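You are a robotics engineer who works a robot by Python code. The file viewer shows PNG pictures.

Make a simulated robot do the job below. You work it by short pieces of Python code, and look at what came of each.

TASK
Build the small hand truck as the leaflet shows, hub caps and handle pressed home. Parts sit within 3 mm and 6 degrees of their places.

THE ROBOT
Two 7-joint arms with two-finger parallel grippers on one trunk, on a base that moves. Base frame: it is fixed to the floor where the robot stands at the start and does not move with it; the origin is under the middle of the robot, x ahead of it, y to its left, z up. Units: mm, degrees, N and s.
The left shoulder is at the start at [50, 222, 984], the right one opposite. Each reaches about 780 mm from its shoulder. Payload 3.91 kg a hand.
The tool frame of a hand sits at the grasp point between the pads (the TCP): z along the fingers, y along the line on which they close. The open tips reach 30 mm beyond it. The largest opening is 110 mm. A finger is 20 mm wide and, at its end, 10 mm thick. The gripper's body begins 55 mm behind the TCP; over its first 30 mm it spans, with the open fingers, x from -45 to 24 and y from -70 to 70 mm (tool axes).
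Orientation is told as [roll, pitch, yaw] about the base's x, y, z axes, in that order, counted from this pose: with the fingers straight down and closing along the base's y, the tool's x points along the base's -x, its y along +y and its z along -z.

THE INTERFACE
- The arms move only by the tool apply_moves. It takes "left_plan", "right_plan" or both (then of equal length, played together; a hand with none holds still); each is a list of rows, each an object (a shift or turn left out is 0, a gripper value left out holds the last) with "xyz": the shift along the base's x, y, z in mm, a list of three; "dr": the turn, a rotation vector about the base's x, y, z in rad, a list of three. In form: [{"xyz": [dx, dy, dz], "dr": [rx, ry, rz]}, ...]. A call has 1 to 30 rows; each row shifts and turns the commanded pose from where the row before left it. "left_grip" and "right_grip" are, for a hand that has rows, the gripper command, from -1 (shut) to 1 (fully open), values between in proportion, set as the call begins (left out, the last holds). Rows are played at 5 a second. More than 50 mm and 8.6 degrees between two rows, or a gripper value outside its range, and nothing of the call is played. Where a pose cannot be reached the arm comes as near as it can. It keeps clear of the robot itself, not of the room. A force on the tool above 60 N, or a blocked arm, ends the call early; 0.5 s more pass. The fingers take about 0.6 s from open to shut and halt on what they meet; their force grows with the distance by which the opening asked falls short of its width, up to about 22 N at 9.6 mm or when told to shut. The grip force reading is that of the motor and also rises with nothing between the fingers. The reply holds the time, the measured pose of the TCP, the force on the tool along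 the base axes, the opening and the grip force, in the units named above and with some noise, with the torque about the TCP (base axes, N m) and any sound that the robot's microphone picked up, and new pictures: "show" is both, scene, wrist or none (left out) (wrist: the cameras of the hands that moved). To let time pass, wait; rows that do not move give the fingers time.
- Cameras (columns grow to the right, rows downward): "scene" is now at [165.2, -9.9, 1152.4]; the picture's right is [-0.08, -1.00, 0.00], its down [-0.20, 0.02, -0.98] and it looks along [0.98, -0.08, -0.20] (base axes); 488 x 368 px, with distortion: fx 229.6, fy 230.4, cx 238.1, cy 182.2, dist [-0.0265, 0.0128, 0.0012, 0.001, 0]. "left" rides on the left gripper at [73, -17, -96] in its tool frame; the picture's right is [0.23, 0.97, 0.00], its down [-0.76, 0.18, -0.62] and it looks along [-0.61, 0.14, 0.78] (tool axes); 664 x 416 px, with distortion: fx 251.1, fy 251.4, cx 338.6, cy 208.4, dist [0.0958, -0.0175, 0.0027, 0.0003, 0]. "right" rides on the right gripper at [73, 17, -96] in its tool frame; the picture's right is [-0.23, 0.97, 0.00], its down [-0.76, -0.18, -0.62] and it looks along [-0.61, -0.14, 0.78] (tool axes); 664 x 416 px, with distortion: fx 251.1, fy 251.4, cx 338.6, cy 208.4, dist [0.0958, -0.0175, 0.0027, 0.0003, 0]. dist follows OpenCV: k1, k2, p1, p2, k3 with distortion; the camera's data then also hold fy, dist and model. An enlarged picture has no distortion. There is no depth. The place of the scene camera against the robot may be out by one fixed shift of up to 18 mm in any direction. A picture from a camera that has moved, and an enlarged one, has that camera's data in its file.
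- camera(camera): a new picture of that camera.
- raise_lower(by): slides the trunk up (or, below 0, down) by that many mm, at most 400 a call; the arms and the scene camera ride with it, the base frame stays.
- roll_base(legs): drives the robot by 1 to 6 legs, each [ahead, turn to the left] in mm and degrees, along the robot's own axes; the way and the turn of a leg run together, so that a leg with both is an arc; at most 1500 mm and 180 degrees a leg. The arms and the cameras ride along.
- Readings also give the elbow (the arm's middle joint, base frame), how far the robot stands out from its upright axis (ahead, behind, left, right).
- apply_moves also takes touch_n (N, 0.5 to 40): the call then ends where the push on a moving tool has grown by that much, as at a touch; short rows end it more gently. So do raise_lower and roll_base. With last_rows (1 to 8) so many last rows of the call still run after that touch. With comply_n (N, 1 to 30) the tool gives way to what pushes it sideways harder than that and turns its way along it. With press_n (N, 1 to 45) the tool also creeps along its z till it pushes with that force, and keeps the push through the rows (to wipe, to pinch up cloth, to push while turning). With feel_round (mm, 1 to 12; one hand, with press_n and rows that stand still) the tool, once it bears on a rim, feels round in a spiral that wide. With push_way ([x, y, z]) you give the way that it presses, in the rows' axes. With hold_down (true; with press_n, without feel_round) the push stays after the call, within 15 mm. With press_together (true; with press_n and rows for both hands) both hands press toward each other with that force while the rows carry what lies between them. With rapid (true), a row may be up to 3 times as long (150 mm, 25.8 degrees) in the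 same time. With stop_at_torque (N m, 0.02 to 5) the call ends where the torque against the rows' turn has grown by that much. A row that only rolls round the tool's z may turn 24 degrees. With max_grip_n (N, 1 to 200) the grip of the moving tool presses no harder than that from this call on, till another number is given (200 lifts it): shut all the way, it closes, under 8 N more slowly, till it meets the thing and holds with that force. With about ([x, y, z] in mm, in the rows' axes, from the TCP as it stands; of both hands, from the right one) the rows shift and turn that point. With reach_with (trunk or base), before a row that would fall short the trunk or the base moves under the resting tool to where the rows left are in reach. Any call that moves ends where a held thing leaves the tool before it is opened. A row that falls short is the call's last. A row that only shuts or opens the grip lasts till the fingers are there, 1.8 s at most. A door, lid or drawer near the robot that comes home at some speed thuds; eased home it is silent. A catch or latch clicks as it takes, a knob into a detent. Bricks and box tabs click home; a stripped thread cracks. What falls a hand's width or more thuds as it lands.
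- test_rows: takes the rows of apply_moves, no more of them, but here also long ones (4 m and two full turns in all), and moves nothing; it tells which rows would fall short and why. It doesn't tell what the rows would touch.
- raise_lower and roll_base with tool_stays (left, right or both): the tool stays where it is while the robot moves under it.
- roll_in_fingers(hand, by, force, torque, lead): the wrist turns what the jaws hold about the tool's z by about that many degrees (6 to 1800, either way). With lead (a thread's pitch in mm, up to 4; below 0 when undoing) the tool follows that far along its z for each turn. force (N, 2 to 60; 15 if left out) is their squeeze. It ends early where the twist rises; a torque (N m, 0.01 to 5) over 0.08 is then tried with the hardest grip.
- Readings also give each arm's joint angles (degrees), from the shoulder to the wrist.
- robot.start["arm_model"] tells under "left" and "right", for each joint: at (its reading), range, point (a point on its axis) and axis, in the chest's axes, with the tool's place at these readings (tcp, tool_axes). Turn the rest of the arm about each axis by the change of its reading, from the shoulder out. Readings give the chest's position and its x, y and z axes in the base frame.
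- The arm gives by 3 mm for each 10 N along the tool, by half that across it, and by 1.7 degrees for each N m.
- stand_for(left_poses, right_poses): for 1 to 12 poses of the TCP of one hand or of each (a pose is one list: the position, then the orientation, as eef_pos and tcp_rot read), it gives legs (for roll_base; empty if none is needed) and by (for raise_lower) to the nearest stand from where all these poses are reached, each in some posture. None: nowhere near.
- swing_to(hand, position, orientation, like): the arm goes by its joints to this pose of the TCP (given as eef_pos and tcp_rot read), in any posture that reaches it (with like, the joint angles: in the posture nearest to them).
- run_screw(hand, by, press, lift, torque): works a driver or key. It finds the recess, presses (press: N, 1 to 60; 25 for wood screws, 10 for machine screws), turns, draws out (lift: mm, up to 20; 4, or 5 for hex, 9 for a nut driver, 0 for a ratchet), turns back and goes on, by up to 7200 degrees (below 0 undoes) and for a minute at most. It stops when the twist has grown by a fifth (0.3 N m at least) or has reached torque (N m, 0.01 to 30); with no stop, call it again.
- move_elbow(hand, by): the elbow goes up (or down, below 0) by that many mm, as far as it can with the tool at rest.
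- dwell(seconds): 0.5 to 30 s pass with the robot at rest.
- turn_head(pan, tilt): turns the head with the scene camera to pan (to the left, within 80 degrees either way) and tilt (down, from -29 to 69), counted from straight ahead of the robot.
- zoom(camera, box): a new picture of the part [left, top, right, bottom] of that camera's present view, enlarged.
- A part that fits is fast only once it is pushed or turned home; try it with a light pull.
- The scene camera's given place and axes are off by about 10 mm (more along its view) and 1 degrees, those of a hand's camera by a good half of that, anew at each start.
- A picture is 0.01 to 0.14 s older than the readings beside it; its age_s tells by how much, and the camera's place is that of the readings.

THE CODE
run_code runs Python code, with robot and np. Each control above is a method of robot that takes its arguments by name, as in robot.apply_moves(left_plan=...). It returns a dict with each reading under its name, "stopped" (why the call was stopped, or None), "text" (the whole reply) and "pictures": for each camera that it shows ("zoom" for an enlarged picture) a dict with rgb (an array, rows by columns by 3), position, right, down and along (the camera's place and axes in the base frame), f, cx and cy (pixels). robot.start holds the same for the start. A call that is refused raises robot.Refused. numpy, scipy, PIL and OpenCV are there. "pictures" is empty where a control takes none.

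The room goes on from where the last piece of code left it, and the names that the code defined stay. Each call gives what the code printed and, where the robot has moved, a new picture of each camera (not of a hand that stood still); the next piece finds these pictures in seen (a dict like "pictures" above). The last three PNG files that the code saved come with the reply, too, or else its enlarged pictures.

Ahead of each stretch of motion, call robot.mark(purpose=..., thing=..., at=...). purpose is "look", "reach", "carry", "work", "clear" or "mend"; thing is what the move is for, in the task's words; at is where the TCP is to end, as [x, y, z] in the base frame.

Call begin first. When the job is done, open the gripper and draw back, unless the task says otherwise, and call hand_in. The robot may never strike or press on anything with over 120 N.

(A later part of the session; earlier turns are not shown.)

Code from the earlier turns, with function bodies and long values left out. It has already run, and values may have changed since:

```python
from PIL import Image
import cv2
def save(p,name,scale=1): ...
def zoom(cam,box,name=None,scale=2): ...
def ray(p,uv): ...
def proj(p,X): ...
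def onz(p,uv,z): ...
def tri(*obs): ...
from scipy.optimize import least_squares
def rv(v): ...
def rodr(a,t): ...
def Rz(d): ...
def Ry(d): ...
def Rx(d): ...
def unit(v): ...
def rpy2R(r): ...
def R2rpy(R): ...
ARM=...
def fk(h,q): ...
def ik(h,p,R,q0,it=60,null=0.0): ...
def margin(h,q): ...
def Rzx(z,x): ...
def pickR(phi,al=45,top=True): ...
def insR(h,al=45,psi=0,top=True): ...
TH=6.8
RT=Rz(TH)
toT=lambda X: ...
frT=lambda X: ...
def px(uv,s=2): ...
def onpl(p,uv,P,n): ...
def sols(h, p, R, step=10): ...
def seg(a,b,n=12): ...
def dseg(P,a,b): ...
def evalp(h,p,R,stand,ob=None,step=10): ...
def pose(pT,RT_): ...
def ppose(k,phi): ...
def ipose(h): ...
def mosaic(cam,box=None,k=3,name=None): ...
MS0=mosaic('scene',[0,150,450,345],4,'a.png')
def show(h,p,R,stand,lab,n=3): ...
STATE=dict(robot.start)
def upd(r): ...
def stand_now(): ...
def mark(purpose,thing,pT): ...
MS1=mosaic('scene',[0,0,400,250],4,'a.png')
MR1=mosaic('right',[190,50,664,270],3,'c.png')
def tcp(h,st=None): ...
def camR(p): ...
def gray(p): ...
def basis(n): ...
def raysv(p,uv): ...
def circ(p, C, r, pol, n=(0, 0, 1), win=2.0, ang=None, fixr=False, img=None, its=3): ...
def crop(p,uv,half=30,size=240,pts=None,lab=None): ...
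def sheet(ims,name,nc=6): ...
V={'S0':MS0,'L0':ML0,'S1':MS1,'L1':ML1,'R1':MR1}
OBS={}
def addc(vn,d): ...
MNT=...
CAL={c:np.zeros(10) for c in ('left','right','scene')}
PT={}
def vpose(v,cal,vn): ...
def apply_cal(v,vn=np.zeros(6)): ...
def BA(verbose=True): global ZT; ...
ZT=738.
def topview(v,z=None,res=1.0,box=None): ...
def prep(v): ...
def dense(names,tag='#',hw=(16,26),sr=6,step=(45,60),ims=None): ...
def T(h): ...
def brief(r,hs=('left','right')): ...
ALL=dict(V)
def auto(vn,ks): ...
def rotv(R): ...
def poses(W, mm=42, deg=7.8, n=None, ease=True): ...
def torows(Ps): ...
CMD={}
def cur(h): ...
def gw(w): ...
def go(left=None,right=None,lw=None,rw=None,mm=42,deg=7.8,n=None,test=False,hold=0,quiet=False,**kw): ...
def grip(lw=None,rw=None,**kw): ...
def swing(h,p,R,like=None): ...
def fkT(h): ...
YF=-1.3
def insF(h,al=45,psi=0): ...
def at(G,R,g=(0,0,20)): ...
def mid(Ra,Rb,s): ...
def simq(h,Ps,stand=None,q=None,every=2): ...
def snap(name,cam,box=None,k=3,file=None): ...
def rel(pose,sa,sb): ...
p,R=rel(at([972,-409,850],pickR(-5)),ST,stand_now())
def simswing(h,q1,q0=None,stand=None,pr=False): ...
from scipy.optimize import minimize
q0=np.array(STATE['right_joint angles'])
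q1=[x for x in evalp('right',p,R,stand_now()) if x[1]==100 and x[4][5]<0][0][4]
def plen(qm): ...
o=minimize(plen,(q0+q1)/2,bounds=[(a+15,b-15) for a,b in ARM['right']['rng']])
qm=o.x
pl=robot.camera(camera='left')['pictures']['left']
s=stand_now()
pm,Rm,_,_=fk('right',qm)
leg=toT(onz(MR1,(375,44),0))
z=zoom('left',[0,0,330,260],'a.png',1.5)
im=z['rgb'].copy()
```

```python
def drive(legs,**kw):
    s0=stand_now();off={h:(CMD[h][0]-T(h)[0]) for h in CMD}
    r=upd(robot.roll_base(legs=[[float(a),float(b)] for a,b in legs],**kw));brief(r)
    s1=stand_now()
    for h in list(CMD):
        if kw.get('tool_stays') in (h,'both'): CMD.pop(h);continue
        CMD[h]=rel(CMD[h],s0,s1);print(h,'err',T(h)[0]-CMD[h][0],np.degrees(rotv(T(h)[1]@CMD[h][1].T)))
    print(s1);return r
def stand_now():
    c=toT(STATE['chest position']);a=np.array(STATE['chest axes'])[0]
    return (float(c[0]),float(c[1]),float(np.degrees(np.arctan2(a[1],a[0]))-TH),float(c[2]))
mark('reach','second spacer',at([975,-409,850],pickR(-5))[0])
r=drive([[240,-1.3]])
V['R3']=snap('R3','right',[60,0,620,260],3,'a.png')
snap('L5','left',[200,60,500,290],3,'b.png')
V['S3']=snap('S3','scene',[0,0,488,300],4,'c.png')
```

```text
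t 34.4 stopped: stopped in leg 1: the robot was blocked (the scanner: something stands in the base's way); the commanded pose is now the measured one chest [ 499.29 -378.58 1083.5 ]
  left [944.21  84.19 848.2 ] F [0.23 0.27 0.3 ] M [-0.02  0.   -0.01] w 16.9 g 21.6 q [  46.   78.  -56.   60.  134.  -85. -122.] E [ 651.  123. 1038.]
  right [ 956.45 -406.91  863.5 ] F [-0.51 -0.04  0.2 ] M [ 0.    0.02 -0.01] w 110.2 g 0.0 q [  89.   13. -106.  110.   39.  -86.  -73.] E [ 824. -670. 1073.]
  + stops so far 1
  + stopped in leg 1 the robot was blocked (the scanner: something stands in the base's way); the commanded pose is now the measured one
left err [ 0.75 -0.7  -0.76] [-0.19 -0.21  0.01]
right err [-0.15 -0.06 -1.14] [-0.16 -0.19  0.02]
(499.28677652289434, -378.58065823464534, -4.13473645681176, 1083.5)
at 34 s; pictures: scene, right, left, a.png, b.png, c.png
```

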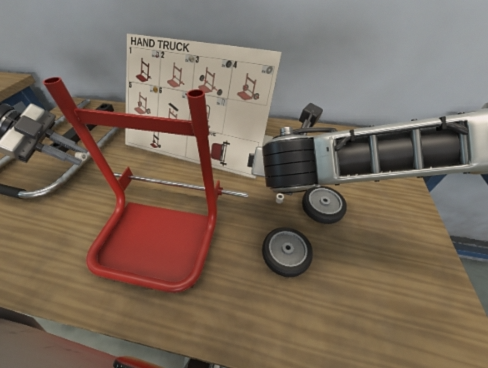

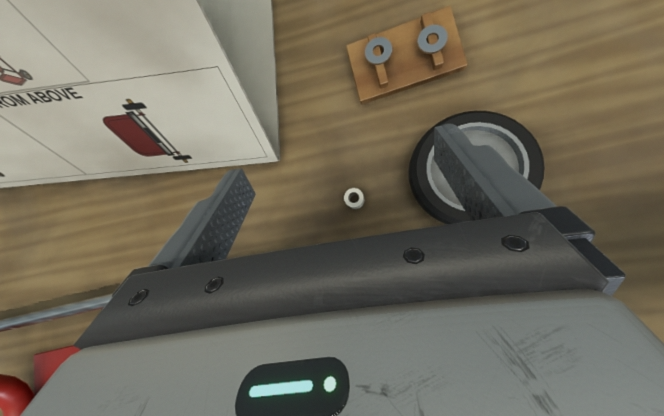

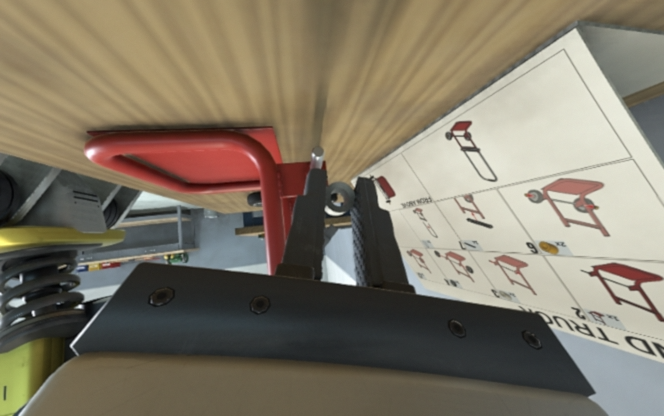

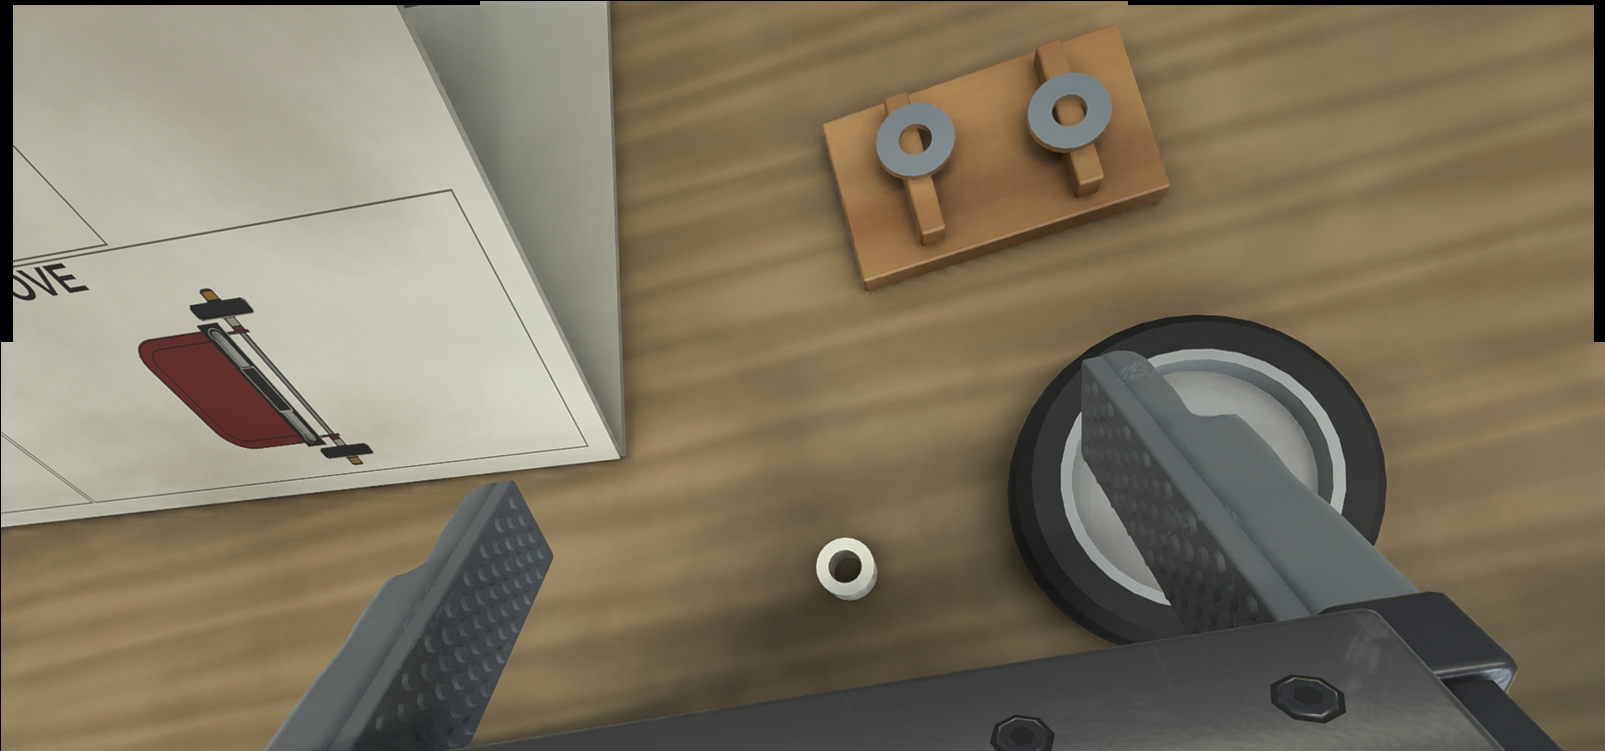

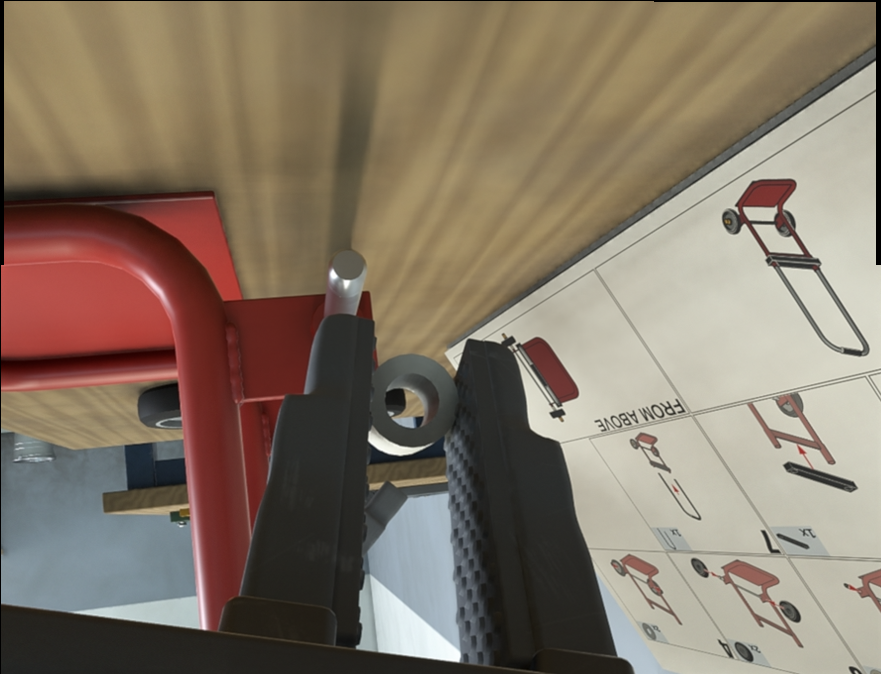

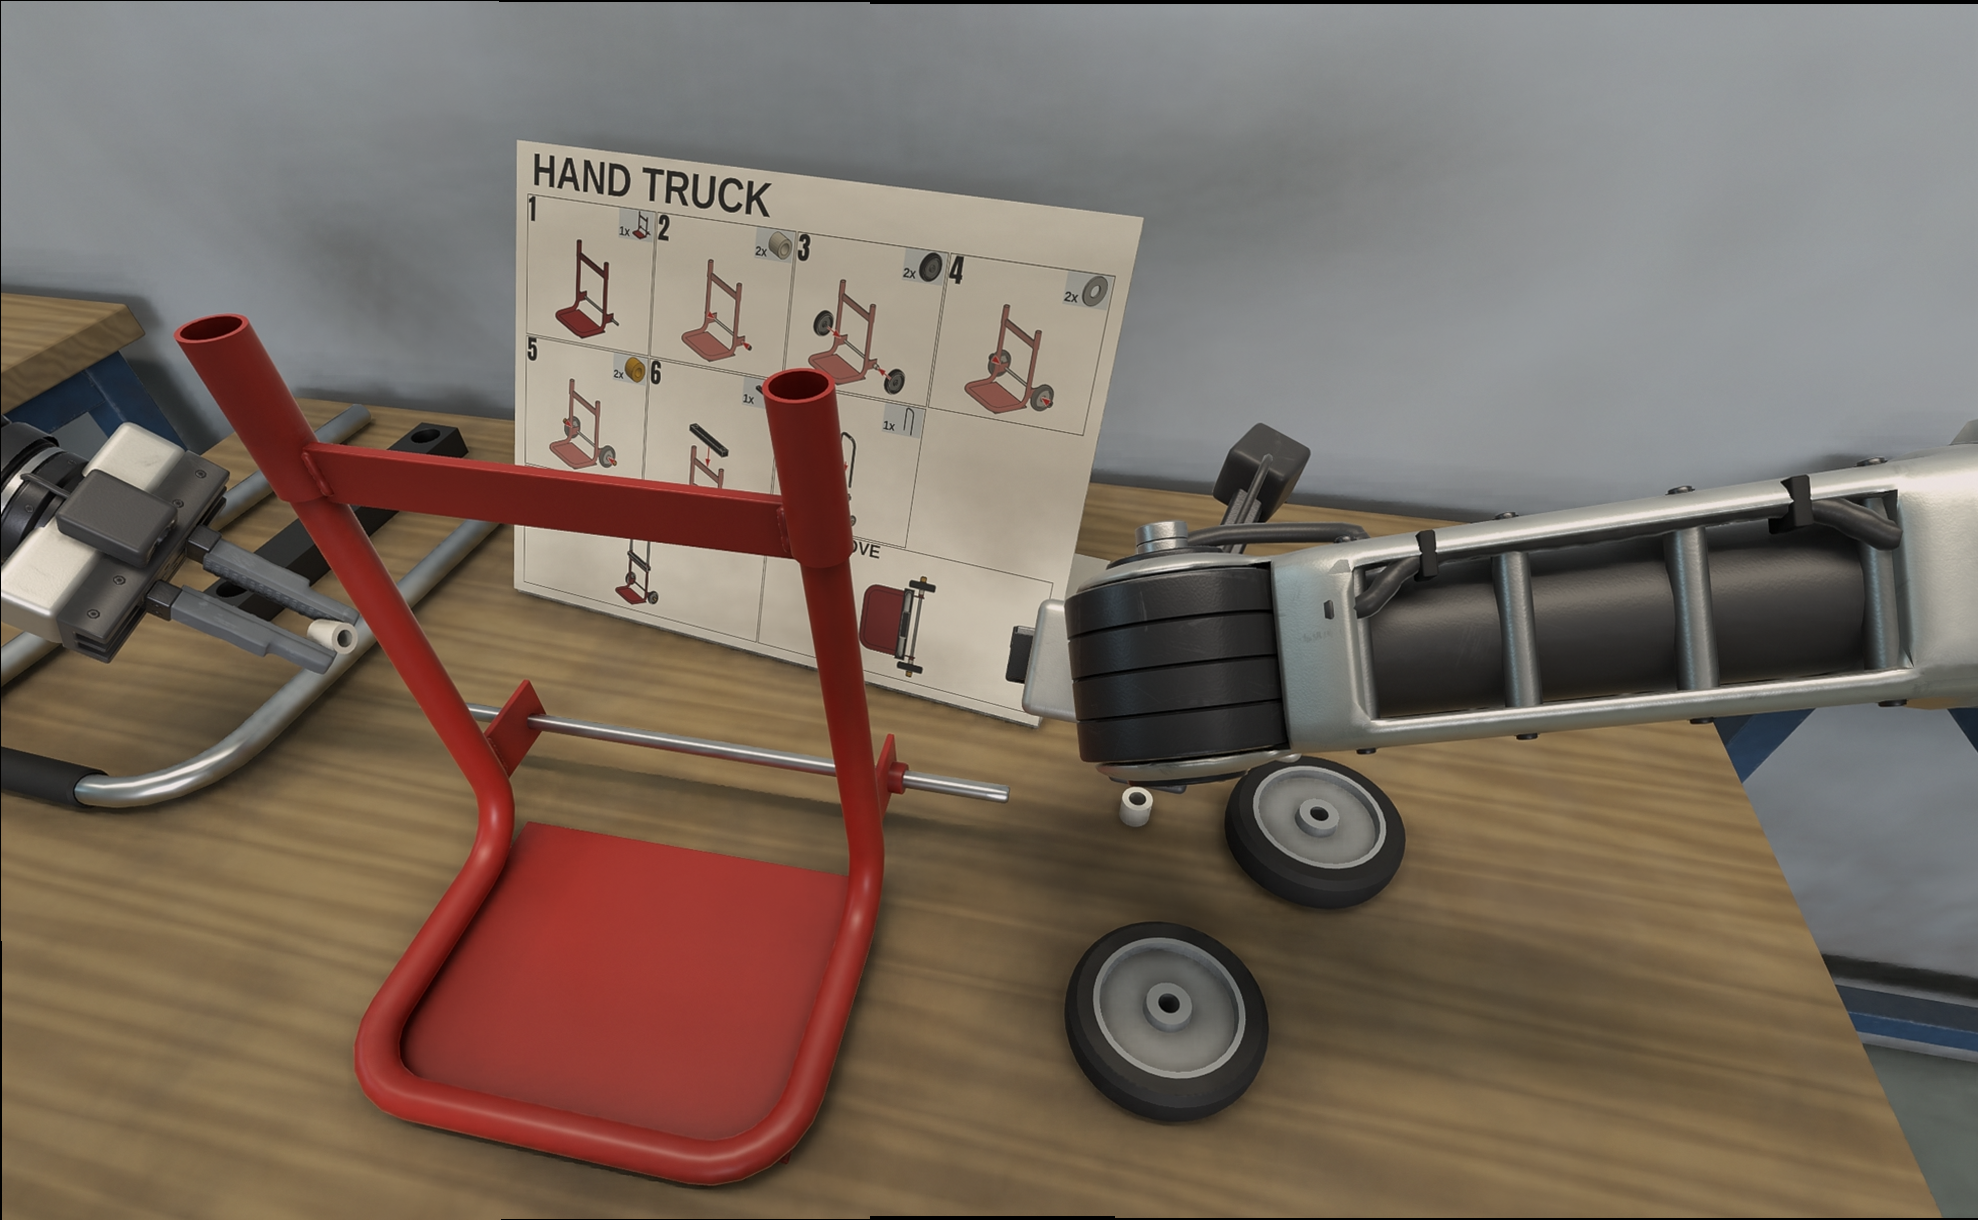

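```python
import inspect,types
V['L4']=ALL['L4'];V['L5']=ALL['L5']
# the readings' noise is nearer 0.8 mm than 0.4
cs=BA.__code__.co_consts
def patch(co):
    new=[]
    for c in co.co_consts:
        if isinstance(c,types.CodeType): c=patch(c)
        elif c==(.4,.4,.4,1.2,1.2,1.2): c=(.8,.8,.8,1.8,1.8,1.8);print('set')
        new.append(c)
    return co.replace(co_consts=tuple(new))
BA.__code__=patch(BA.__code__)
KIND={'sp':(753,5.1,1),'wh':(765,5.1,1),'wa':(754,12,0),'so':(1041.7,10.6,1)}
ims=auto('R2',['wh1'])+auto('R3',['sp2'])+addc('R3',{'waL':(915,139),'waR':(1070,110)})+auto('S3',['sp2','wh1','wh2'])+addc('S3',{'soL':(211,329),'soR':(799,385)})
ims+=auto('S1',['waL','waR','soL','soR'])+auto('L1',['waL','soR'])
AX=frT(Rz(YF)@[0,1,0])
def addtip(vn,k,uv=None,r=3.6,pol=0,win=.8):
    p=ALL[vn];C0=PT[k] if uv is None else onpl(p,uv,PT[k],AX)
    C,rr,e,E=circ(p,C0,r,pol,n=AX,win=win);c=proj(p,C);OBS[vn,k]=(c,.7)
    return [crop(p,c,30,pts=np.vstack([E,c]),lab='%s %s r%.2f e%.2f'%(vn,k,rr,e))]
ims+=addtip('L4','tipL',(1063,406))+addtip('L5','tipL',(347,265))
sheet(ims,'a.png')
for vn,d in {'S3':{'tipR':(1007,794),'lfBR':(1037,724),'lfTL':(517,141),'lfTR':(1144,218),'lfBL':(514,587),'barF':(425,434),'brL':(523,681)},'R3':{'lfBR':(620,458)},'L4':{'lfBR':(714,500),'plBL':(799,352),'brL':(937,511)},'L5':{'lfBR':(446,352),'plBL':(214,194)}}.items():
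    for k,uv in d.items(): OBS[vn,k]=(np.array(uv,float),1.8)
dense([k for k in V]);BA()
```

```text
set
{'S0': 54, 'L0': 28, 'S1': 56, 'L1': 32, 'R1': 29, 'L2': 16, 'R2': 8, 'R3': 5, 'S3': 23, 'L4': 2, 'L5': 0}
cost 152.1 dof 475 ZT 737.65 +- 0.55
left [ 7.17 -1.64 -0.53 10.1  -3.04 14.22  1.97  0.    0.    0.  ] sd [0.43 0.31 0.54 1.1  1.08 1.26 1.15]
right [-2.91  1.76 -4.93 -5.48 -4.71 -5.17  0.14  0.    0.    0.  ] sd [0.47 0.37 0.58 1.4  1.38 1.4  1.68]
scene [  5.11   7.16 -17.45   0.54  10.27  16.18   1.24  -7.3    1.57   1.47] sd [5.25 3.58 3.07 1.21 1.42 1.31 0.92]
S0 [-0.82  0.23  0.49 -0.85  0.79 -0.45] n 70 med 0.44 [('capA', [0.2, 1.8])] []
L0 [ 0.3  -0.05 -0.19  2.66  0.23 -1.32] n 31 med 0.39 [('capA', [-1.4, 2.2])] []
S1 [ 0.32  0.16 -0.19  0.52  0.21 -0.1 ] n 73 med 0.52 [] []
L1 [-0.12  0.79  0.14  1.02 -0.34 -0.78] n 41 med 0.36 [('soR', [1.1, -1.5])] [[-0.9, 0.2], [-0.1, 0.0], [0.5, -0.7], [0.3, -0.6]]
R1 [ 0.23  0.36  0.21  0.4  -0.39  0.8 ] n 34 med 0.29 [] [[-0.1, -0.4], [0.2, 0.6], [-0.9, 1.2], [-0.7, 1.1]]
L2 [-0.09 -0.52  0.14 -0.2  -0.48  1.44] n 18 med 0.20 [] []
R2 [ 0.46 -0.39 -0.32  0.71 -0.51 -0.06] n 9 med 0.28 [] []
R3 [ 0.61 -0.08  0.26  0.25  0.07 -0.28] n 9 med 0.26 [] []
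S3 [ 0.27 -0.34 -0.26  0.56  0.09 -0.22] n 35 med 0.36 [] []
L4 [-0.34  0.26 -0.5  -0.26  1.43 -1.01] n 6 med 0.59 [] []
L5 [-0.87 -0.36  0.42  0.35  0.49 -0.37] n 3 med 0.33 [('lfBR', [-0.4, -1.5])] []
sp1 [ 674.49 -380.19  753.67] [0.4  0.37 0.6 ]
sp2 [ 971.34 -408.17  753.75] [0.53 0.46 0.63]
wh1 [ 835.65 -428.59  765.65] [0.48 0.4  0.61]
wh2 [ 967.88 -510.44  765.55] [0.87 0.53 0.82]
tipL [940.58  20.82 792.05] [0.68 0.71 0.59]
tipR [ 932.48 -334.12  789.98] [1.47 0.65 1.5 ]
soL [ 895.04  -45.3  1042.2 ] [0.75 0.8  0.58]
soR [ 889.35 -264.7  1041.89] [0.77 0.47 0.6 ]
waL [1099.14 -464.33  755.47] [0.92 0.57 0.96]
waR [1091.4  -511.4   755.38] [0.92 0.63 0.94]
barN [1052.05  255.14  762.72] [1.85 1.78 1.37]
barF [1271.64  235.69  763.13] [3.24 2.5  1.7 ]
lfBL [1107.95   71.35  742.69] [2.62 1.73 1.78]
tFR [ 624.81 -769.27  736.73] [1.19 1.31 1.53]
capA [751.05 422.9  752.61] [2.28 2.88 2.09]
capB [1215.57 -437.89  754.75] [6.95 1.71 4.42]
lfTL [1256.76   45.31 1001.21] [8.35 5.84 2.29]
lfTR [1180.99 -368.92 1001.39] [11.94  1.53  3.32]
lfBR [1030.26 -341.41  744.19] [0.81 0.67 1.01]
brL [950.79 -46.16 813.76] [1.   0.93 0.87]
plBL [901.5  -48.04 740.81] [0.91 1.36 0.94]
at 34 s; pictures: a.png
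```

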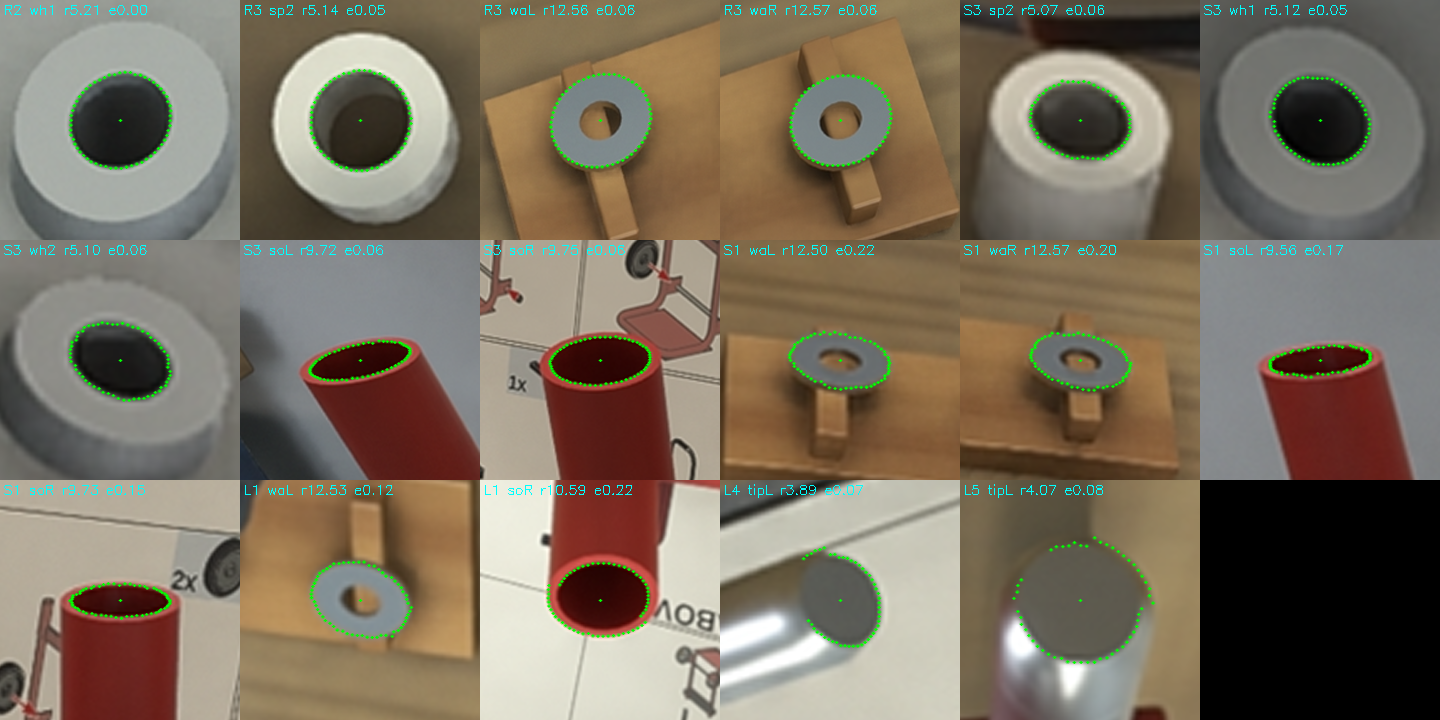

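```python
del OBS['L1','soR']
YF=-1.4;AX=frT(Rz(YF)@[0,1,0]);AXT=toT(AX)
AT=np.array([-1,0,1])/2**.5
def toolview(m):
    # the same picture, with the camera's place told in the tool frame
    h=m['cam'];c=CAL[h];R=MNT[h][1]@rv(c[3:6]/1e3);q=dict(m);q['position']=MNT[h][0]+c[:3];q['right'],q['down'],q['along']=R.T;q['f']=m['nom'][2]*(1+c[6]/1e3);return q
for nm in ('L3','L4','L5'):
    q=toolview(ALL[nm]);C,rr,e,E=circ(q,[-.6,.6,20.4],5.15,0,n=AT,win=.8);print(nm,C,rr,e)
GL=np.array([-.6,.5,20.4])
tp,tR=tcp('left');m=ALL['S3'];C,rr,e,E=circ(m,onpl(m,(344,637),tp+tR@(GL+16*AT),tR@AT),5.1,1,n=tR@AT);print('lead face by scene',tR.T@(C-tp),GL+16*AT,rr)
for h in ARM: CMD[h]=((CMD[h][0]+T(h)[0])/2,mid(CMD[h][1],T(h)[1],.5))
RI=insF('left',45,15);tipL=toT(PT['tipL'])
R=pickR(-5);G=toT(PT['sp2']);G[2]=ZT+2.6+14.14
WL=[at(tipL+AXT*(16+5),RI,GL)];WR=[at(G,R)]
mark('reach','second spacer',WR[0][0])
r=go(left=WL,right=WR,rw=38,mm=22)
snap('R4','right',[240,100,440,230],3,'a.png');snap('L6','left',[290,165,390,230],6,'b.png');
```

```text
L3 [-0.64  0.38 20.36] 5.176651120897659 0.03900124278607109
L4 [-0.61  0.34 20.39] 5.227629483521905 0.004358383460865589
L5 [-0.61  0.37 20.39] 5.203029443439354 0.04249838690630803
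lead face by scene [-12.29   0.16  31.34] [-11.91   0.5   31.71] 5.0656172315672245
t 36.1 stopped: None chest [ 499.19 -378.57 1083.5 ]
  left [937.31  54.2  806.6 ] F [-1.19  0.14 -0.5 ] M [ 0.   -0.05 -0.02] w 16.9 g 22.1 q [  39.   79.  -57.   67.  138.  -75. -124.] E [ 639.  123. 1032.]
  right [ 957.92 -405.57  769.8 ] F [ 0.43 -0.65 -0.2 ] M [-0.02 -0.02  0.02] w 38.1 g 0.1 q [  79.   10. -114.  102.   28.  -80.  -69.] E [ 820. -660. 1016.]
  + left joints allow a turn about the tool's z of [50.0, -300.0]
  + right joints allow a turn about the tool's z of [250.0, -130.0]
  + stops so far 1
   err [-0.04 -2.56  1.15] [-0.17 -0.14  0.18]
   err [0.67 1.36 1.27] [-0.09 -0.19  0.03]
at 36 s; pictures: scene, right, left, a.png, b.png
```

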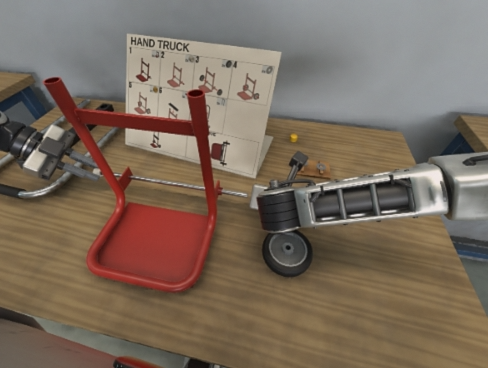

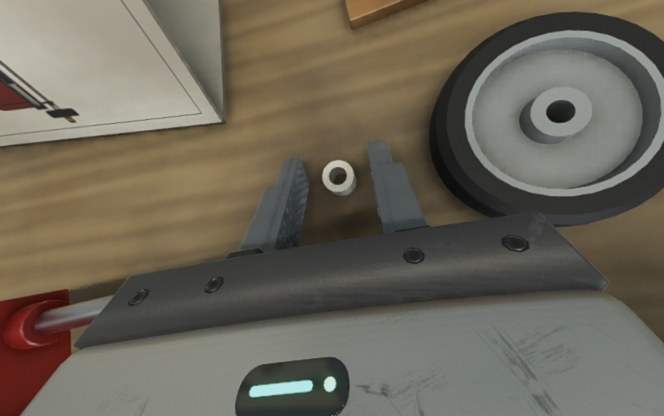

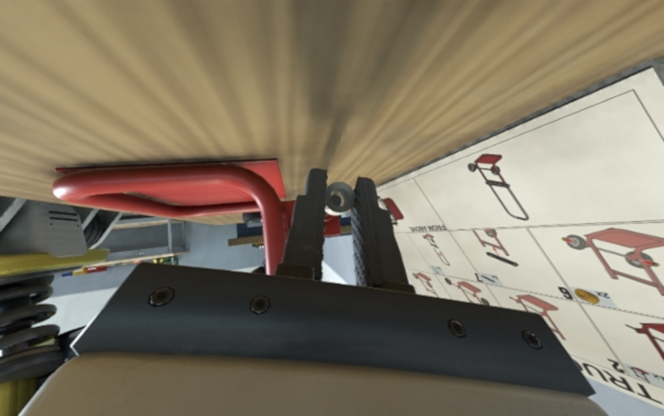

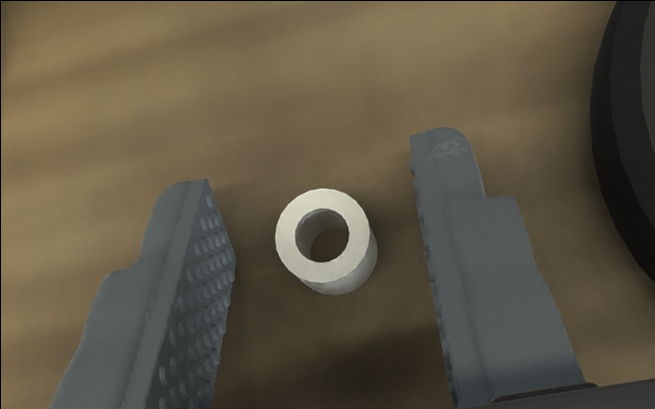

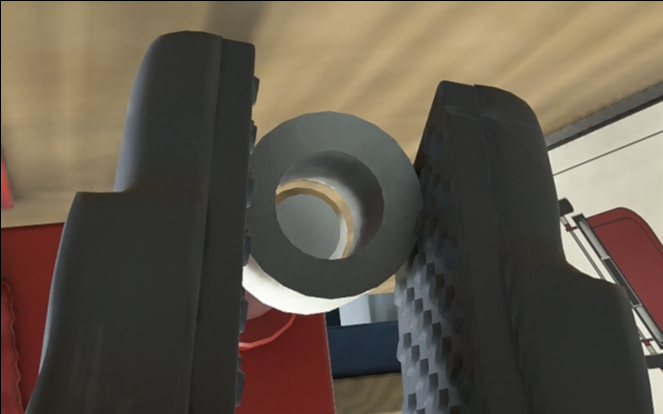

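```python
def ring(C,r,n,k=48):
    a,b,n=basis(n);t=np.linspace(0,2*np.pi,k,endpoint=False);return np.array(C)+r*(np.outer(np.cos(t),a)+np.outer(np.sin(t),b))
def inside(q,uv,C,r,n): return np.linalg.norm(onpl(q,uv,C,n)-C)<r
def thru(nm,G,L,gap,rb=5.2,rt=3.75,win=1.0,pol=1,a=None):
    a=AT if a is None else a
    q=toolview(ALL[nm]);C0=G+a*(L+gap);A,B,_=basis(a)
    ang=[t for t in range(0,360,4) if inside(q,proj(q,C0+rt*(A*np.cos(np.radians(t))+B*np.sin(np.radians(t)))),G,rb-.7,a)]
    C,rr,e,E=circ(q,C0,rt,pol,n=a,win=win,ang=ang,fixr=True)
    h=q['cam'];d=CMD[h][1]@(C-C0);print(nm,'tip minus bore axis (table frame)',d,'e',e)
    return d,crop(q,proj(q,G+a*L/2),75*q['f']/1500,600,pts=np.vstack([E,proj(q,ring(G,rb,a,24)),proj(q,ring(G+a*L,rb,a,24))]))
GL=np.array([-.61,.36,20.39])
d,im=thru('L6',GL,16,3.5);thru('L6',GL,16,5)
sheet([im],'a.png')
q=toolview(ALL['R4'])
for r0,pol in ((5.2,1),(9,-1)):
    C,rr,e,E=circ(q,onpl(q,(322,235),np.array([0,0,20])+AT*.7,AT),r0,pol,n=AT);print(C,rr,e)
print(fkT('left')[0]-CMD['left'][0],fkT('right')[0]-CMD['right'][0])
snap('S4','scene',[70,145,150,205],6,'b.png');
```

```text
L6 tip minus bore axis (table frame) [ 0.8  -0.02 -1.02] e 0.07886861313891469
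L6 tip minus bore axis (table frame) [ 0.42 -0.01  0.82] e 0.3228356130767134
[-1.41  0.76 19.58] 5.107474739923974 0.004291340515433006
[-1.43  0.76 19.56] 8.901410816587282 0.006274419608127246
[-1.14 -0.55  0.52] [0.21 1.82 1.66]
at 36 s; pictures: a.png, b.png
```

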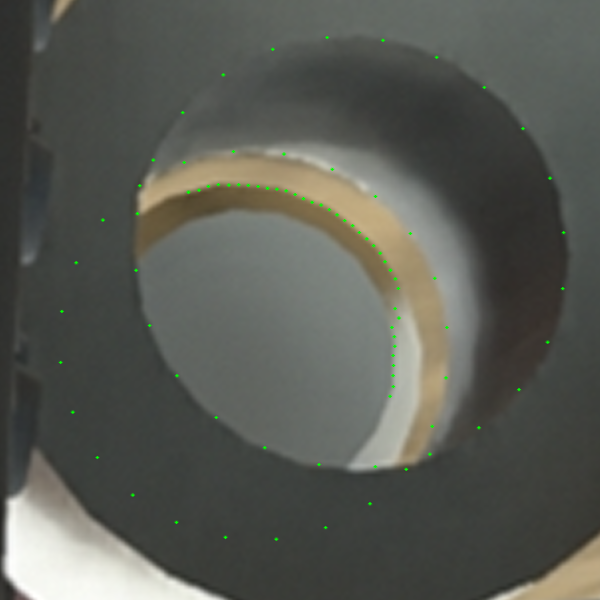

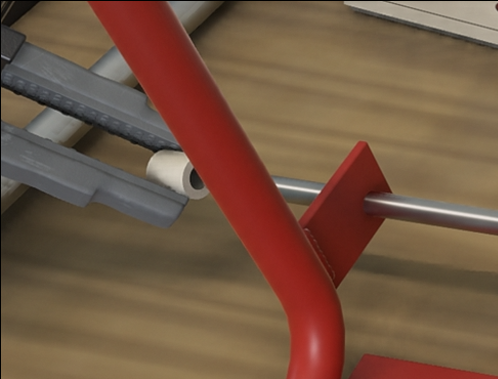

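```python
def fitpts(q,pts,C0,n,r=None):
    a,b,n=basis(n);P=np.array([onpl(q,uv,C0,n)-C0 for uv in pts]);P=np.c_[P@a,P@b]
    o=least_squares(lambda x:np.hypot(*(P-x[:2]).T)-(r or x[2]),[0,0,5]);return C0+o.x[0]*a+o.x[1]*b,r or o.x[2],abs(o.fun).mean()
def uncrop(pts,uv,half,size): return (np.array(pts,float)-size/2)/(size/(2*half))+uv
q=toolview(ALL['L6']);uv=proj(q,GL+AT*8);hf=75*q['f']/1500
for pts,g in (([(138,262),(170,230),(210,213),(255,210),(300,220),(345,250),(378,292),(395,345),(390,405),(370,445),(350,466)],4),([(145,215),(190,192),(240,185),(300,195),(350,225),(400,290),(422,350),(418,410),(402,458)],5)):
    C0=GL+AT*(16+g);C,rr,e=fitpts(q,uncrop(pts,uv,hf,600),C0,AT);print(RI@(C-C0),rr,e)
# axle thickness
m=ALL['R2'];A0=PT['tipR'];print([toT(onz(m,uv,791.5)) for uv in [(400,15),(410,47),(100,122),(110,157)]])
```

```text
[ 0.47 -0.01 -0.17] 4.038496324803531 0.027754724188351062
[ 0.4  -0.01 -0.04] 4.999465261376304 0.038656050092290783
[array([ 938.82, -290.06,  791.5 ]), array([ 926.75, -291.54,  791.5 ]), array([ 941.82, -177.88,  791.5 ]), array([ 927.86, -180.22,  791.5 ])]
at 36 s; pictures: none, as the robot has not moved
```

```python
print('collar',toT(onpl(ALL['S3'],(905,777),PT['tipR'],frT(Rz(YF)@[1,0,0]))),toT(onpl(ALL['L4'],(917,459),PT['tipL'],frT(Rz(YF)@[1,0,0]))))
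def sh(h,d): return (cur(h)[0]+np.array(d,float),cur(h)[1])
mark('reach','second spacer',sh('right',[-.6,-.4,-1.5])[0])
r=go(left=[sh('left',np.array([.43,0,-.1])-AXT*2)],right=[sh('right',[-.6,-.4,-1.5])],rw=0,n=1,hold=2)
L_in=cur('left');W=sh('left',-AXT*56)
mark('carry','spacer',W[0])
r=go(left=[W],n=11,touch_n=4)
print((L_in[0]-T('left')[0])@AXT)
snap('L7','left',[240,130,440,260],3,'a.png');snap('R5','right',[290,145,390,210],6,'b.png');
```

```text
collar [ 933.9  -276.22  791.55] [939.12 -38.85 792.86]
t 36.9 stopped: None chest [ 499.19 -378.57 1083.5 ]
  left [938.16  53.7  805.7 ] F [ 0.51  0.04 -0.6 ] M [-0.01  0.02 -0.01] w 16.9 g 21.8 q [  39.   78.  -57.   67.  138.  -75. -123.] E [ 644.  125. 1030.]
  right [ 956.98 -405.86  768.9 ] F [-0.11 -0.09  1.2 ] M [0.   0.02 0.04] w 17.0 g 22.1 q [  79.   10. -114.  102.   27.  -80.  -68.] E [ 818. -660. 1014.]
  + left_mean force [0.21, 0.09, 0.24]
  + right_mean force [-0.34, 0.05, 1.16]
  + left joints allow a turn about the tool's z of [50.0, -300.0]
  + right joints allow a turn about the tool's z of [250.0, -130.0]
  + stops so far 1
   err [ 0.42 -1.07  0.35] [-0.17 -0.14  0.08]
   err [0.32 1.47 1.87] [ 0.05 -0.21  0.07]
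t 39.6 stopped: None chest [ 499.19 -378.57 1083.5 ]
  left [936.42  -1.39 804.8 ] F [0.81 0.91 1.  ] M [ 0.   -0.06 -0.02] w 16.9 g 21.5 q [  36.   80.  -57.   81.  137.  -65. -116.] E [ 632.  127. 1038.]
  + left joints allow a turn about the tool's z of [60.0, -290.0]
  + stops so far 1
   err [ 0.06 -0.16 -0.55] [-0.19 -0.21  0.25]
56.163514505326134
at 40 s; pictures: scene, right, left, a.png, b.png
```

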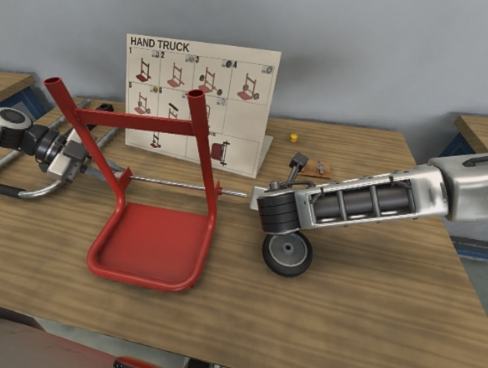

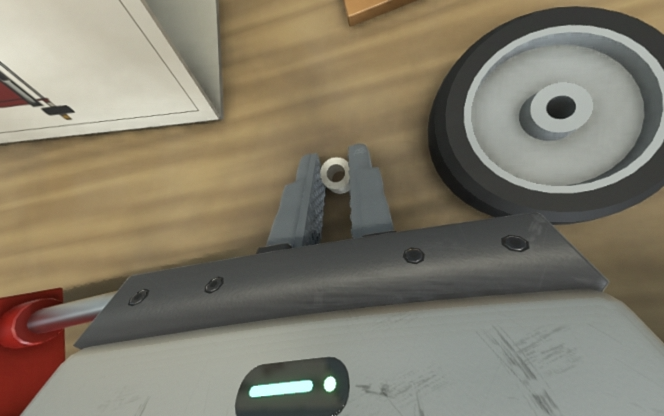

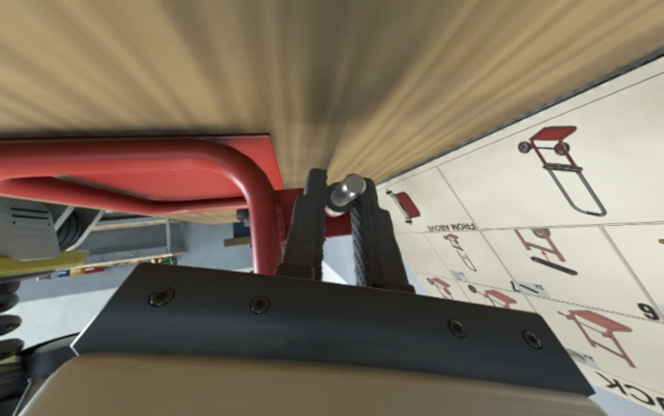

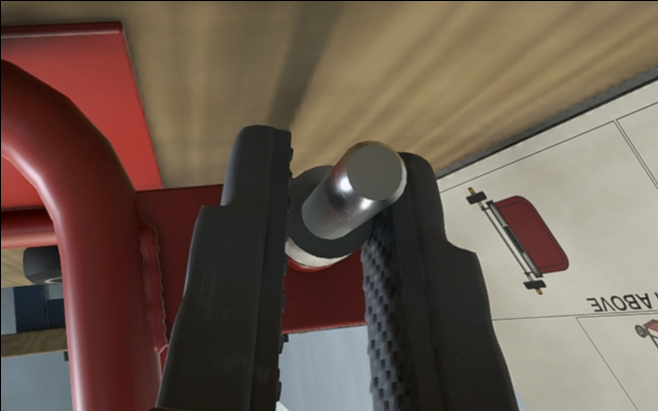

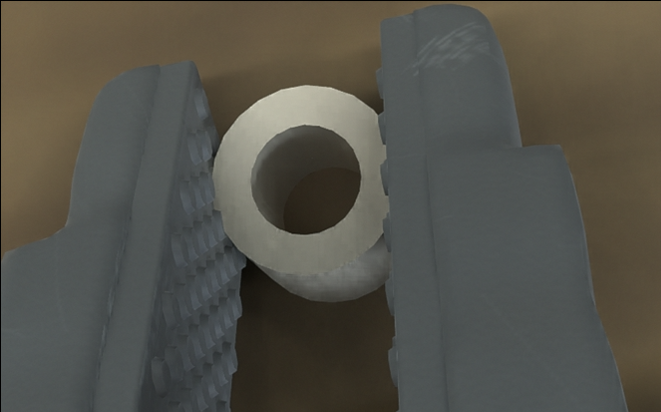

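```python
q=toolview(ALL['L7']);C,rr,e,E=circ(q,onpl(q,(376,172),GL-37.5*AT,AT),4,0,n=AT,win=.5);print('tip',(C-GL)@AT,RI@(C-GL+37.5*AT),rr,e)
W=sh('left',-AXT*6)
mark('carry','spacer',W[0])
r=go(left=[W],n=3,touch_n=3)
print((L_in[0]-T('left')[0])@AXT)
q=toolview(ALL['R5']);C=onpl(q,(306,180),[-1,0,21],AT)
C,rr,e,E=circ(q,C,5.2,1,n=AT);GR=q['position']+(C-q['position'])*5.2/rr;print(C,rr,GR)
Ps=go(right=[at([965,-400,785],mid(pickR(-5),insF('right'),.12)),at([945,-385,805],mid(pickR(-5),insF('right'),.6)),at(np.r_[toT(PT['tipR'])[:2],791.8]-AXT*22,insF('right'),GR)],test=True);simq('right',Ps['right'])
```

```text
tip -37.5 [ 0.71 -0.02  0.09] 4.303939981035077 0.1318455988474927
t 40.6 stopped: None chest [ 499.2  -378.47 1083.5 ]
  left [934.66  -6.92 804.1 ] F [1.55 2.03 0.7 ] M [ 0.03 -0.   -0.02] w 16.9 g 22.0 q [  36.   81.  -57.   82.  136.  -64. -115.] E [ 633.  127. 1039.]
  + left joints allow a turn about the tool's z of [60.0, -290.0]
  + stops so far 1
   err [-1.56  0.3  -1.25] [-0.07 -0.17  0.18]
61.73469855891334
[-0.58 -0.2  21.42] 5.2228018657980115 [-0.27 -0.11 20.88]
17 rows: every row is in reach
0 [ 957. -407.  767.] [  79.   10. -114.  102.   27.  -80.  -68.] e0 m33 c52 [ 818. -660. 1017.]
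2 [ 954. -400.  797.] [  80.   12. -106.  103.   37.  -81.  -67.] e0 m34 c60 [ 819. -668. 1027.]
4 [ 951. -397.  809.] [ 79.  14. -99. 102.  46. -80. -64.] e0 m35 c64 [ 816. -679. 1024.]
6 [ 948. -395.  817.] [ 77.  17. -93. 101.  55. -78. -61.] e0 m37 c67 [ 811. -691. 1017.]
8 [ 945. -394.  822.] [ 74.  19. -87.  99.  63. -76. -57.] e0 m39 c70 [ 804. -703. 1007.]
10 [ 942. -391.  824.] [ 71.  22. -82.  98.  69. -73. -53.] e0 m42 c72 [ 795. -714.  994.]
12 [ 939. -387.  822.] [ 67.  23. -78.  96.  75. -69. -49.] e0 m46 c73 [ 785. -723.  977.]
14 [ 936. -381.  817.] [ 62.  25. -74.  95.  80. -64. -45.] e0 m48 c72 [ 773. -730.  958.]
16 [ 932. -373.  809.] [ 56.  26. -71.  94.  85. -59. -41.] e0 m49 c67 [ 758. -734.  937.]
17 [ 931. -371.  806.] [ 55.  26. -70.  93.  86. -57. -40.] e0 m49 c64 [ 753. -735.  931.]
at 41 s; pictures: scene, left
```

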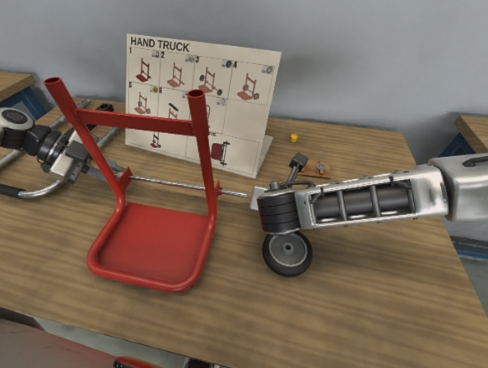

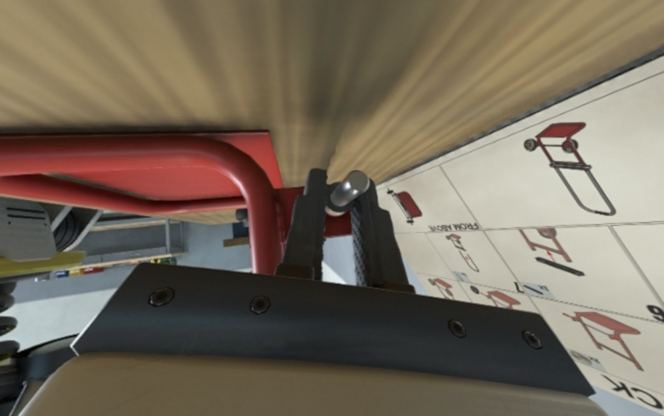

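```python
def grid(xs,ys,zs): return np.array(np.meshgrid(xs,ys,zs)).reshape(3,-1).T.astype(float)
def handpts(h,w):
    P=[grid([-10,10],[-w/2-10,-w/2,w/2,w/2+10],[30,15]),grid([-10,10],[-w/2-16,-w/2,w/2,w/2+16],[3,-15,-35,-52]),grid([-24,0,24],np.linspace(-70,70,8),[-55,-80,-105]),grid([-45],[-20,0,20],[-58,-80,-105])]
    P=np.vstack(P);r=np.zeros(len(P));s=-1 if h=='left' else 1
    X=np.array([[0,0,-125,44],[0,0,-155,46],[0,0,-190,56],[86,19*s,-108,27],[55,8*s,-135,15]],float)
    return np.vstack([P,X[:,:3]]),np.r_[r,X[:,3]]
def dcap(P,a,b,r):
    a=np.array(a,float);ab=np.array(b,float)-a;t=np.clip((P-a)@ab/(ab@ab),0,1);return np.linalg.norm(P-a-t[:,None]*ab,axis=1)-r
def dcyl(P,c,n,r,hh):
    d=P-np.array(c,float);z=d@n;rr=np.linalg.norm(d-np.outer(z,n),axis=1);a=rr-r;b=abs(z)-hh
    return np.minimum(np.maximum(a,b),0)+np.hypot(np.maximum(a,0),np.maximum(b,0))
from scipy.spatial import ConvexHull
LF=ConvexHull([[1030,-341,737],[1108,71,737],[1257,45,1003],[1181,-369,1003],[1200,-374,737],[1278,40,737]]).equations
UP=np.array([0,0,1.])
ENV={'table':lambda P:np.maximum(P[:,2]-737.6,632-P[:,0]),
'upL':lambda P:dcap(P,[895,-45.3,760],[895,-45.3,1035],12),'upR':lambda P:dcap(P,[889.4,-264.7,760],[889.4,-264.7,1035],12),
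'cross':lambda P:dcap(P,[895,-45,988],[889.4,-265,988],14),'axle':lambda P:dcap(P,[940.5,16,792],[932.5,-329,792],5),
'plate':lambda P:np.max([P[:,2]-762,735-P[:,0],P[:,0]-900,abs(P[:,1]+153)-122],0),
'leaf':lambda P:(P@LF[:,:3].T+LF[:,3]).max(1),
'wh1':lambda P:dcyl(P,[835.6,-428.6,751.6],UP,50,14),'wh2':lambda P:dcyl(P,[967.9,-510.4,751.6],UP,50,14),
'rack':lambda P:dcyl(P,[1090,-490,746],UP,52,10),'hleg':lambda P:dcap(P,[900,150,747],[1310,120,747],9),'hgrip':lambda P:dcap(P,[870,160,748],[880,360,748],11)}
def clear(h,pose,w,q=None,stand=None,skip=(),extra=None):
    P,r=handpts(h,w)
    if extra is not None: P=np.vstack([P,extra[:,:3]]);r=np.r_[r,extra[:,3]]
    P=P@pose[1].T+pose[0]
    if q is not None:
        stand=stand or stand_now();J=fk(h,q)[2]@Rz(stand[2]).T+[stand[0],stand[1],stand[3]]
        P=np.vstack([P,seg(J[1],J[3],8),seg(J[3],J[5],10)]);r=np.r_[r,[55]*8,[55,50,48]+[44]*7]
    d={k:(f(P)-r).min() for k,f in ENV.items() if k not in skip};k=min(d,key=d.get);return d[k],k,P,r
def simq(h,Ps,w=40,stand=None,q=None,every=2,skip=(),extra=None,pr=True):
    stand=stand or stand_now();C=np.array([stand[0],stand[1],stand[3]]);B=Rz(stand[2]);q=np.array(STATE[h+'_joint angles'] if q is None else q);out=[]
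    for i,(p,R) in enumerate(Ps):
        q,e=ik(h,B.T@(p-C),B.T@R,q,it=20);cl,k,P,r=clear(h,(p,R),w,q,stand,skip,extra);out.append((q,e,margin(h,q),cl,k,P,r))
        if pr and (i%every==0 or i==len(Ps)-1): print(i,p.round(),q.round(),'e%.0f m%.0f c%.0f %s'%(e,margin(h,q),cl,k),P[-10].round())
    if pr: print('  worst e %.0f m %.0f'%(max(o[1] for o in out),min(o[2] for o in out)),min((round(o[3]),o[4]) for o in out))
    return out
WR=[at([966,-402,790],mid(pickR(-5),insF('right'),.12)),at([945,-385,812],mid(pickR(-5),insF('right'),.6)),at(np.r_[toT(PT['tipR'])[:2],791.8]-AXT*22,insF('right'),GR)]
o=simq('right',poses([cur('right')]+WR),18,skip=['table'])
RI=insF('left',45,15);R1=pickR(-50)
p0=cur('left')[0]
WL=[(p0-35*RI[:,2],RI),at([800,10,840],mid(RI,pickR(-75),.4)),at([770,-130,830],pickR(-75)),at([800,-330,815],pickR(-70)),at([835.6,-428.6,810],R1)]
o=simq('left',poses([cur('left')]+WL),60)
go(left=WL,test=True);
```

```text
0 [ 957. -407.  767.] [  79.   10. -114.  102.   27.  -80.  -68.] e0 m33 c11 wh1 [ 818. -660. 1017.]
2 [ 955. -402.  801.] [  81.   13. -106.  104.   37.  -81.  -68.] e0 m34 c40 wh2 [ 819. -671. 1030.]
4 [ 952. -399.  815.] [ 80.  15. -99. 103.  47. -80. -65.] e0 m35 c47 wh2 [ 816. -681. 1028.]
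6 [ 949. -396.  824.] [ 78.  17. -92. 101.  56. -79. -61.] e0 m36 c48 axle [ 811. -692. 1021.]
8 [ 945. -394.  829.] [ 75.  19. -87. 100.  63. -76. -57.] e0 m39 c45 axle [ 805. -704. 1011.]
10 [ 942. -391.  831.] [ 72.  22. -82.  98.  70. -74. -53.] e0 m41 c41 axle [ 797. -714.  997.]
12 [ 939. -387.  828.] [ 68.  23. -78.  96.  76. -70. -49.] e0 m45 c34 axle [ 786. -723.  980.]
14 [ 935. -380.  821.] [ 62.  25. -74.  95.  81. -65. -44.] e0 m48 c24 axle [ 774. -730.  960.]
16 [ 932. -373.  810.] [ 57.  26. -71.  94.  85. -59. -41.] e0 m49 c14 axle [ 758. -734.  937.]
17 [ 931. -371.  806.] [ 55.  26. -70.  93.  86. -57. -40.] e0 m49 c11 axle [ 753. -735.  931.]
  worst e 0 m 33 (11, 'axle')
0 [936.  -7. 805.] [  37.   80.  -57.   82.  136.  -64. -115.] e0 m28 c0 upL [ 635.  126. 1037.]
2 [923.  19. 834.] [  37.   85.  -55.   82.  139.  -68. -122.] e0 m25 c26 axle [ 620.  131. 1057.]
4 [890.  22. 844.] [  33.   93.  -57.   89.  145.  -65. -141.] e0 m19 c25 upL [ 595.  136. 1090.]
6 [848.  23. 850.] [  32.  102.  -63.   97.  152.  -61. -163.] e0 m9 c21 upL [ 570.  135. 1127.]
8 [812.  24. 853.] [  58.  107.  -86.  103.  146.  -63. -172.] e13 m0 c47 upL [ 529.  133. 1121.]
10 [795.  24. 854.] [ 110.  116. -120.  105.  125.  -77. -172.] e16 m0 c51 plate [ 483.  122. 1035.]
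12 [787.  17. 854.] [ 151.  136. -130.  108.  102. -105. -172.] e24 m0 c48 plate [495.  64. 899.]
14 [780.   3. 853.] [ 162.  145. -129.  112.   94. -115. -172.] e66 m0 c43 plate [516.  25. 856.]
16 [774. -19. 851.] [ 161.  147. -129.  117.   93. -115. -172.] e108 m0 c42 plate [511.  19. 852.]
18 [770. -47. 849.] [ 157.  147. -131.  124.   93. -111. -172.] e149 m0 c45 plate [497.  20. 856.]
20 [767. -80. 847.] [ 153.  147. -135.  130.   92. -104. -172.] e190 m0 c49 plate [480.  20. 862.]
22 [ 766. -118.  844.] [ 149.  147. -141.  135.   91.  -95. -172.] e230 m0 c54 plate [467.  20. 867.]
24 [ 775. -200.  838.] [ 132.  116. -147.  142.   90.  -49. -172.] e178 m0 c47 plate [507. 117. 992.]
26 [ 788. -281.  831.] [ 103.   68. -140.  144.   32.  -23. -144.] e9 m0 c38 upR [ 708.  101. 1097.]
28 [ 807. -360.  827.] [  82.   47. -116.  142.   20.  -47. -117.] e0 m2 c36 wh1 [ 791.   30. 1043.]
30 [ 827. -418.  824.] [  75.   30. -108.  134.   19.  -64. -104.] e0 m10 c-3 upL [ 831.  -46. 1011.]
  worst e 230 m 0 (-3, 'upL')
30 rows: left hand would fall short: row 12, 13, 14, 15, 16, 17, 18, 19, 20, 21, 22 (row 12: joint 6, 7 at its end (1 is at the shoulder); short by 4.0 mm and 5.0 degrees; the last pose is in reach with the trunk moved by 150.0 mm; with reach_with the robot looks for a place from which the rows are in reach)
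at 41 s; pictures: scene
```

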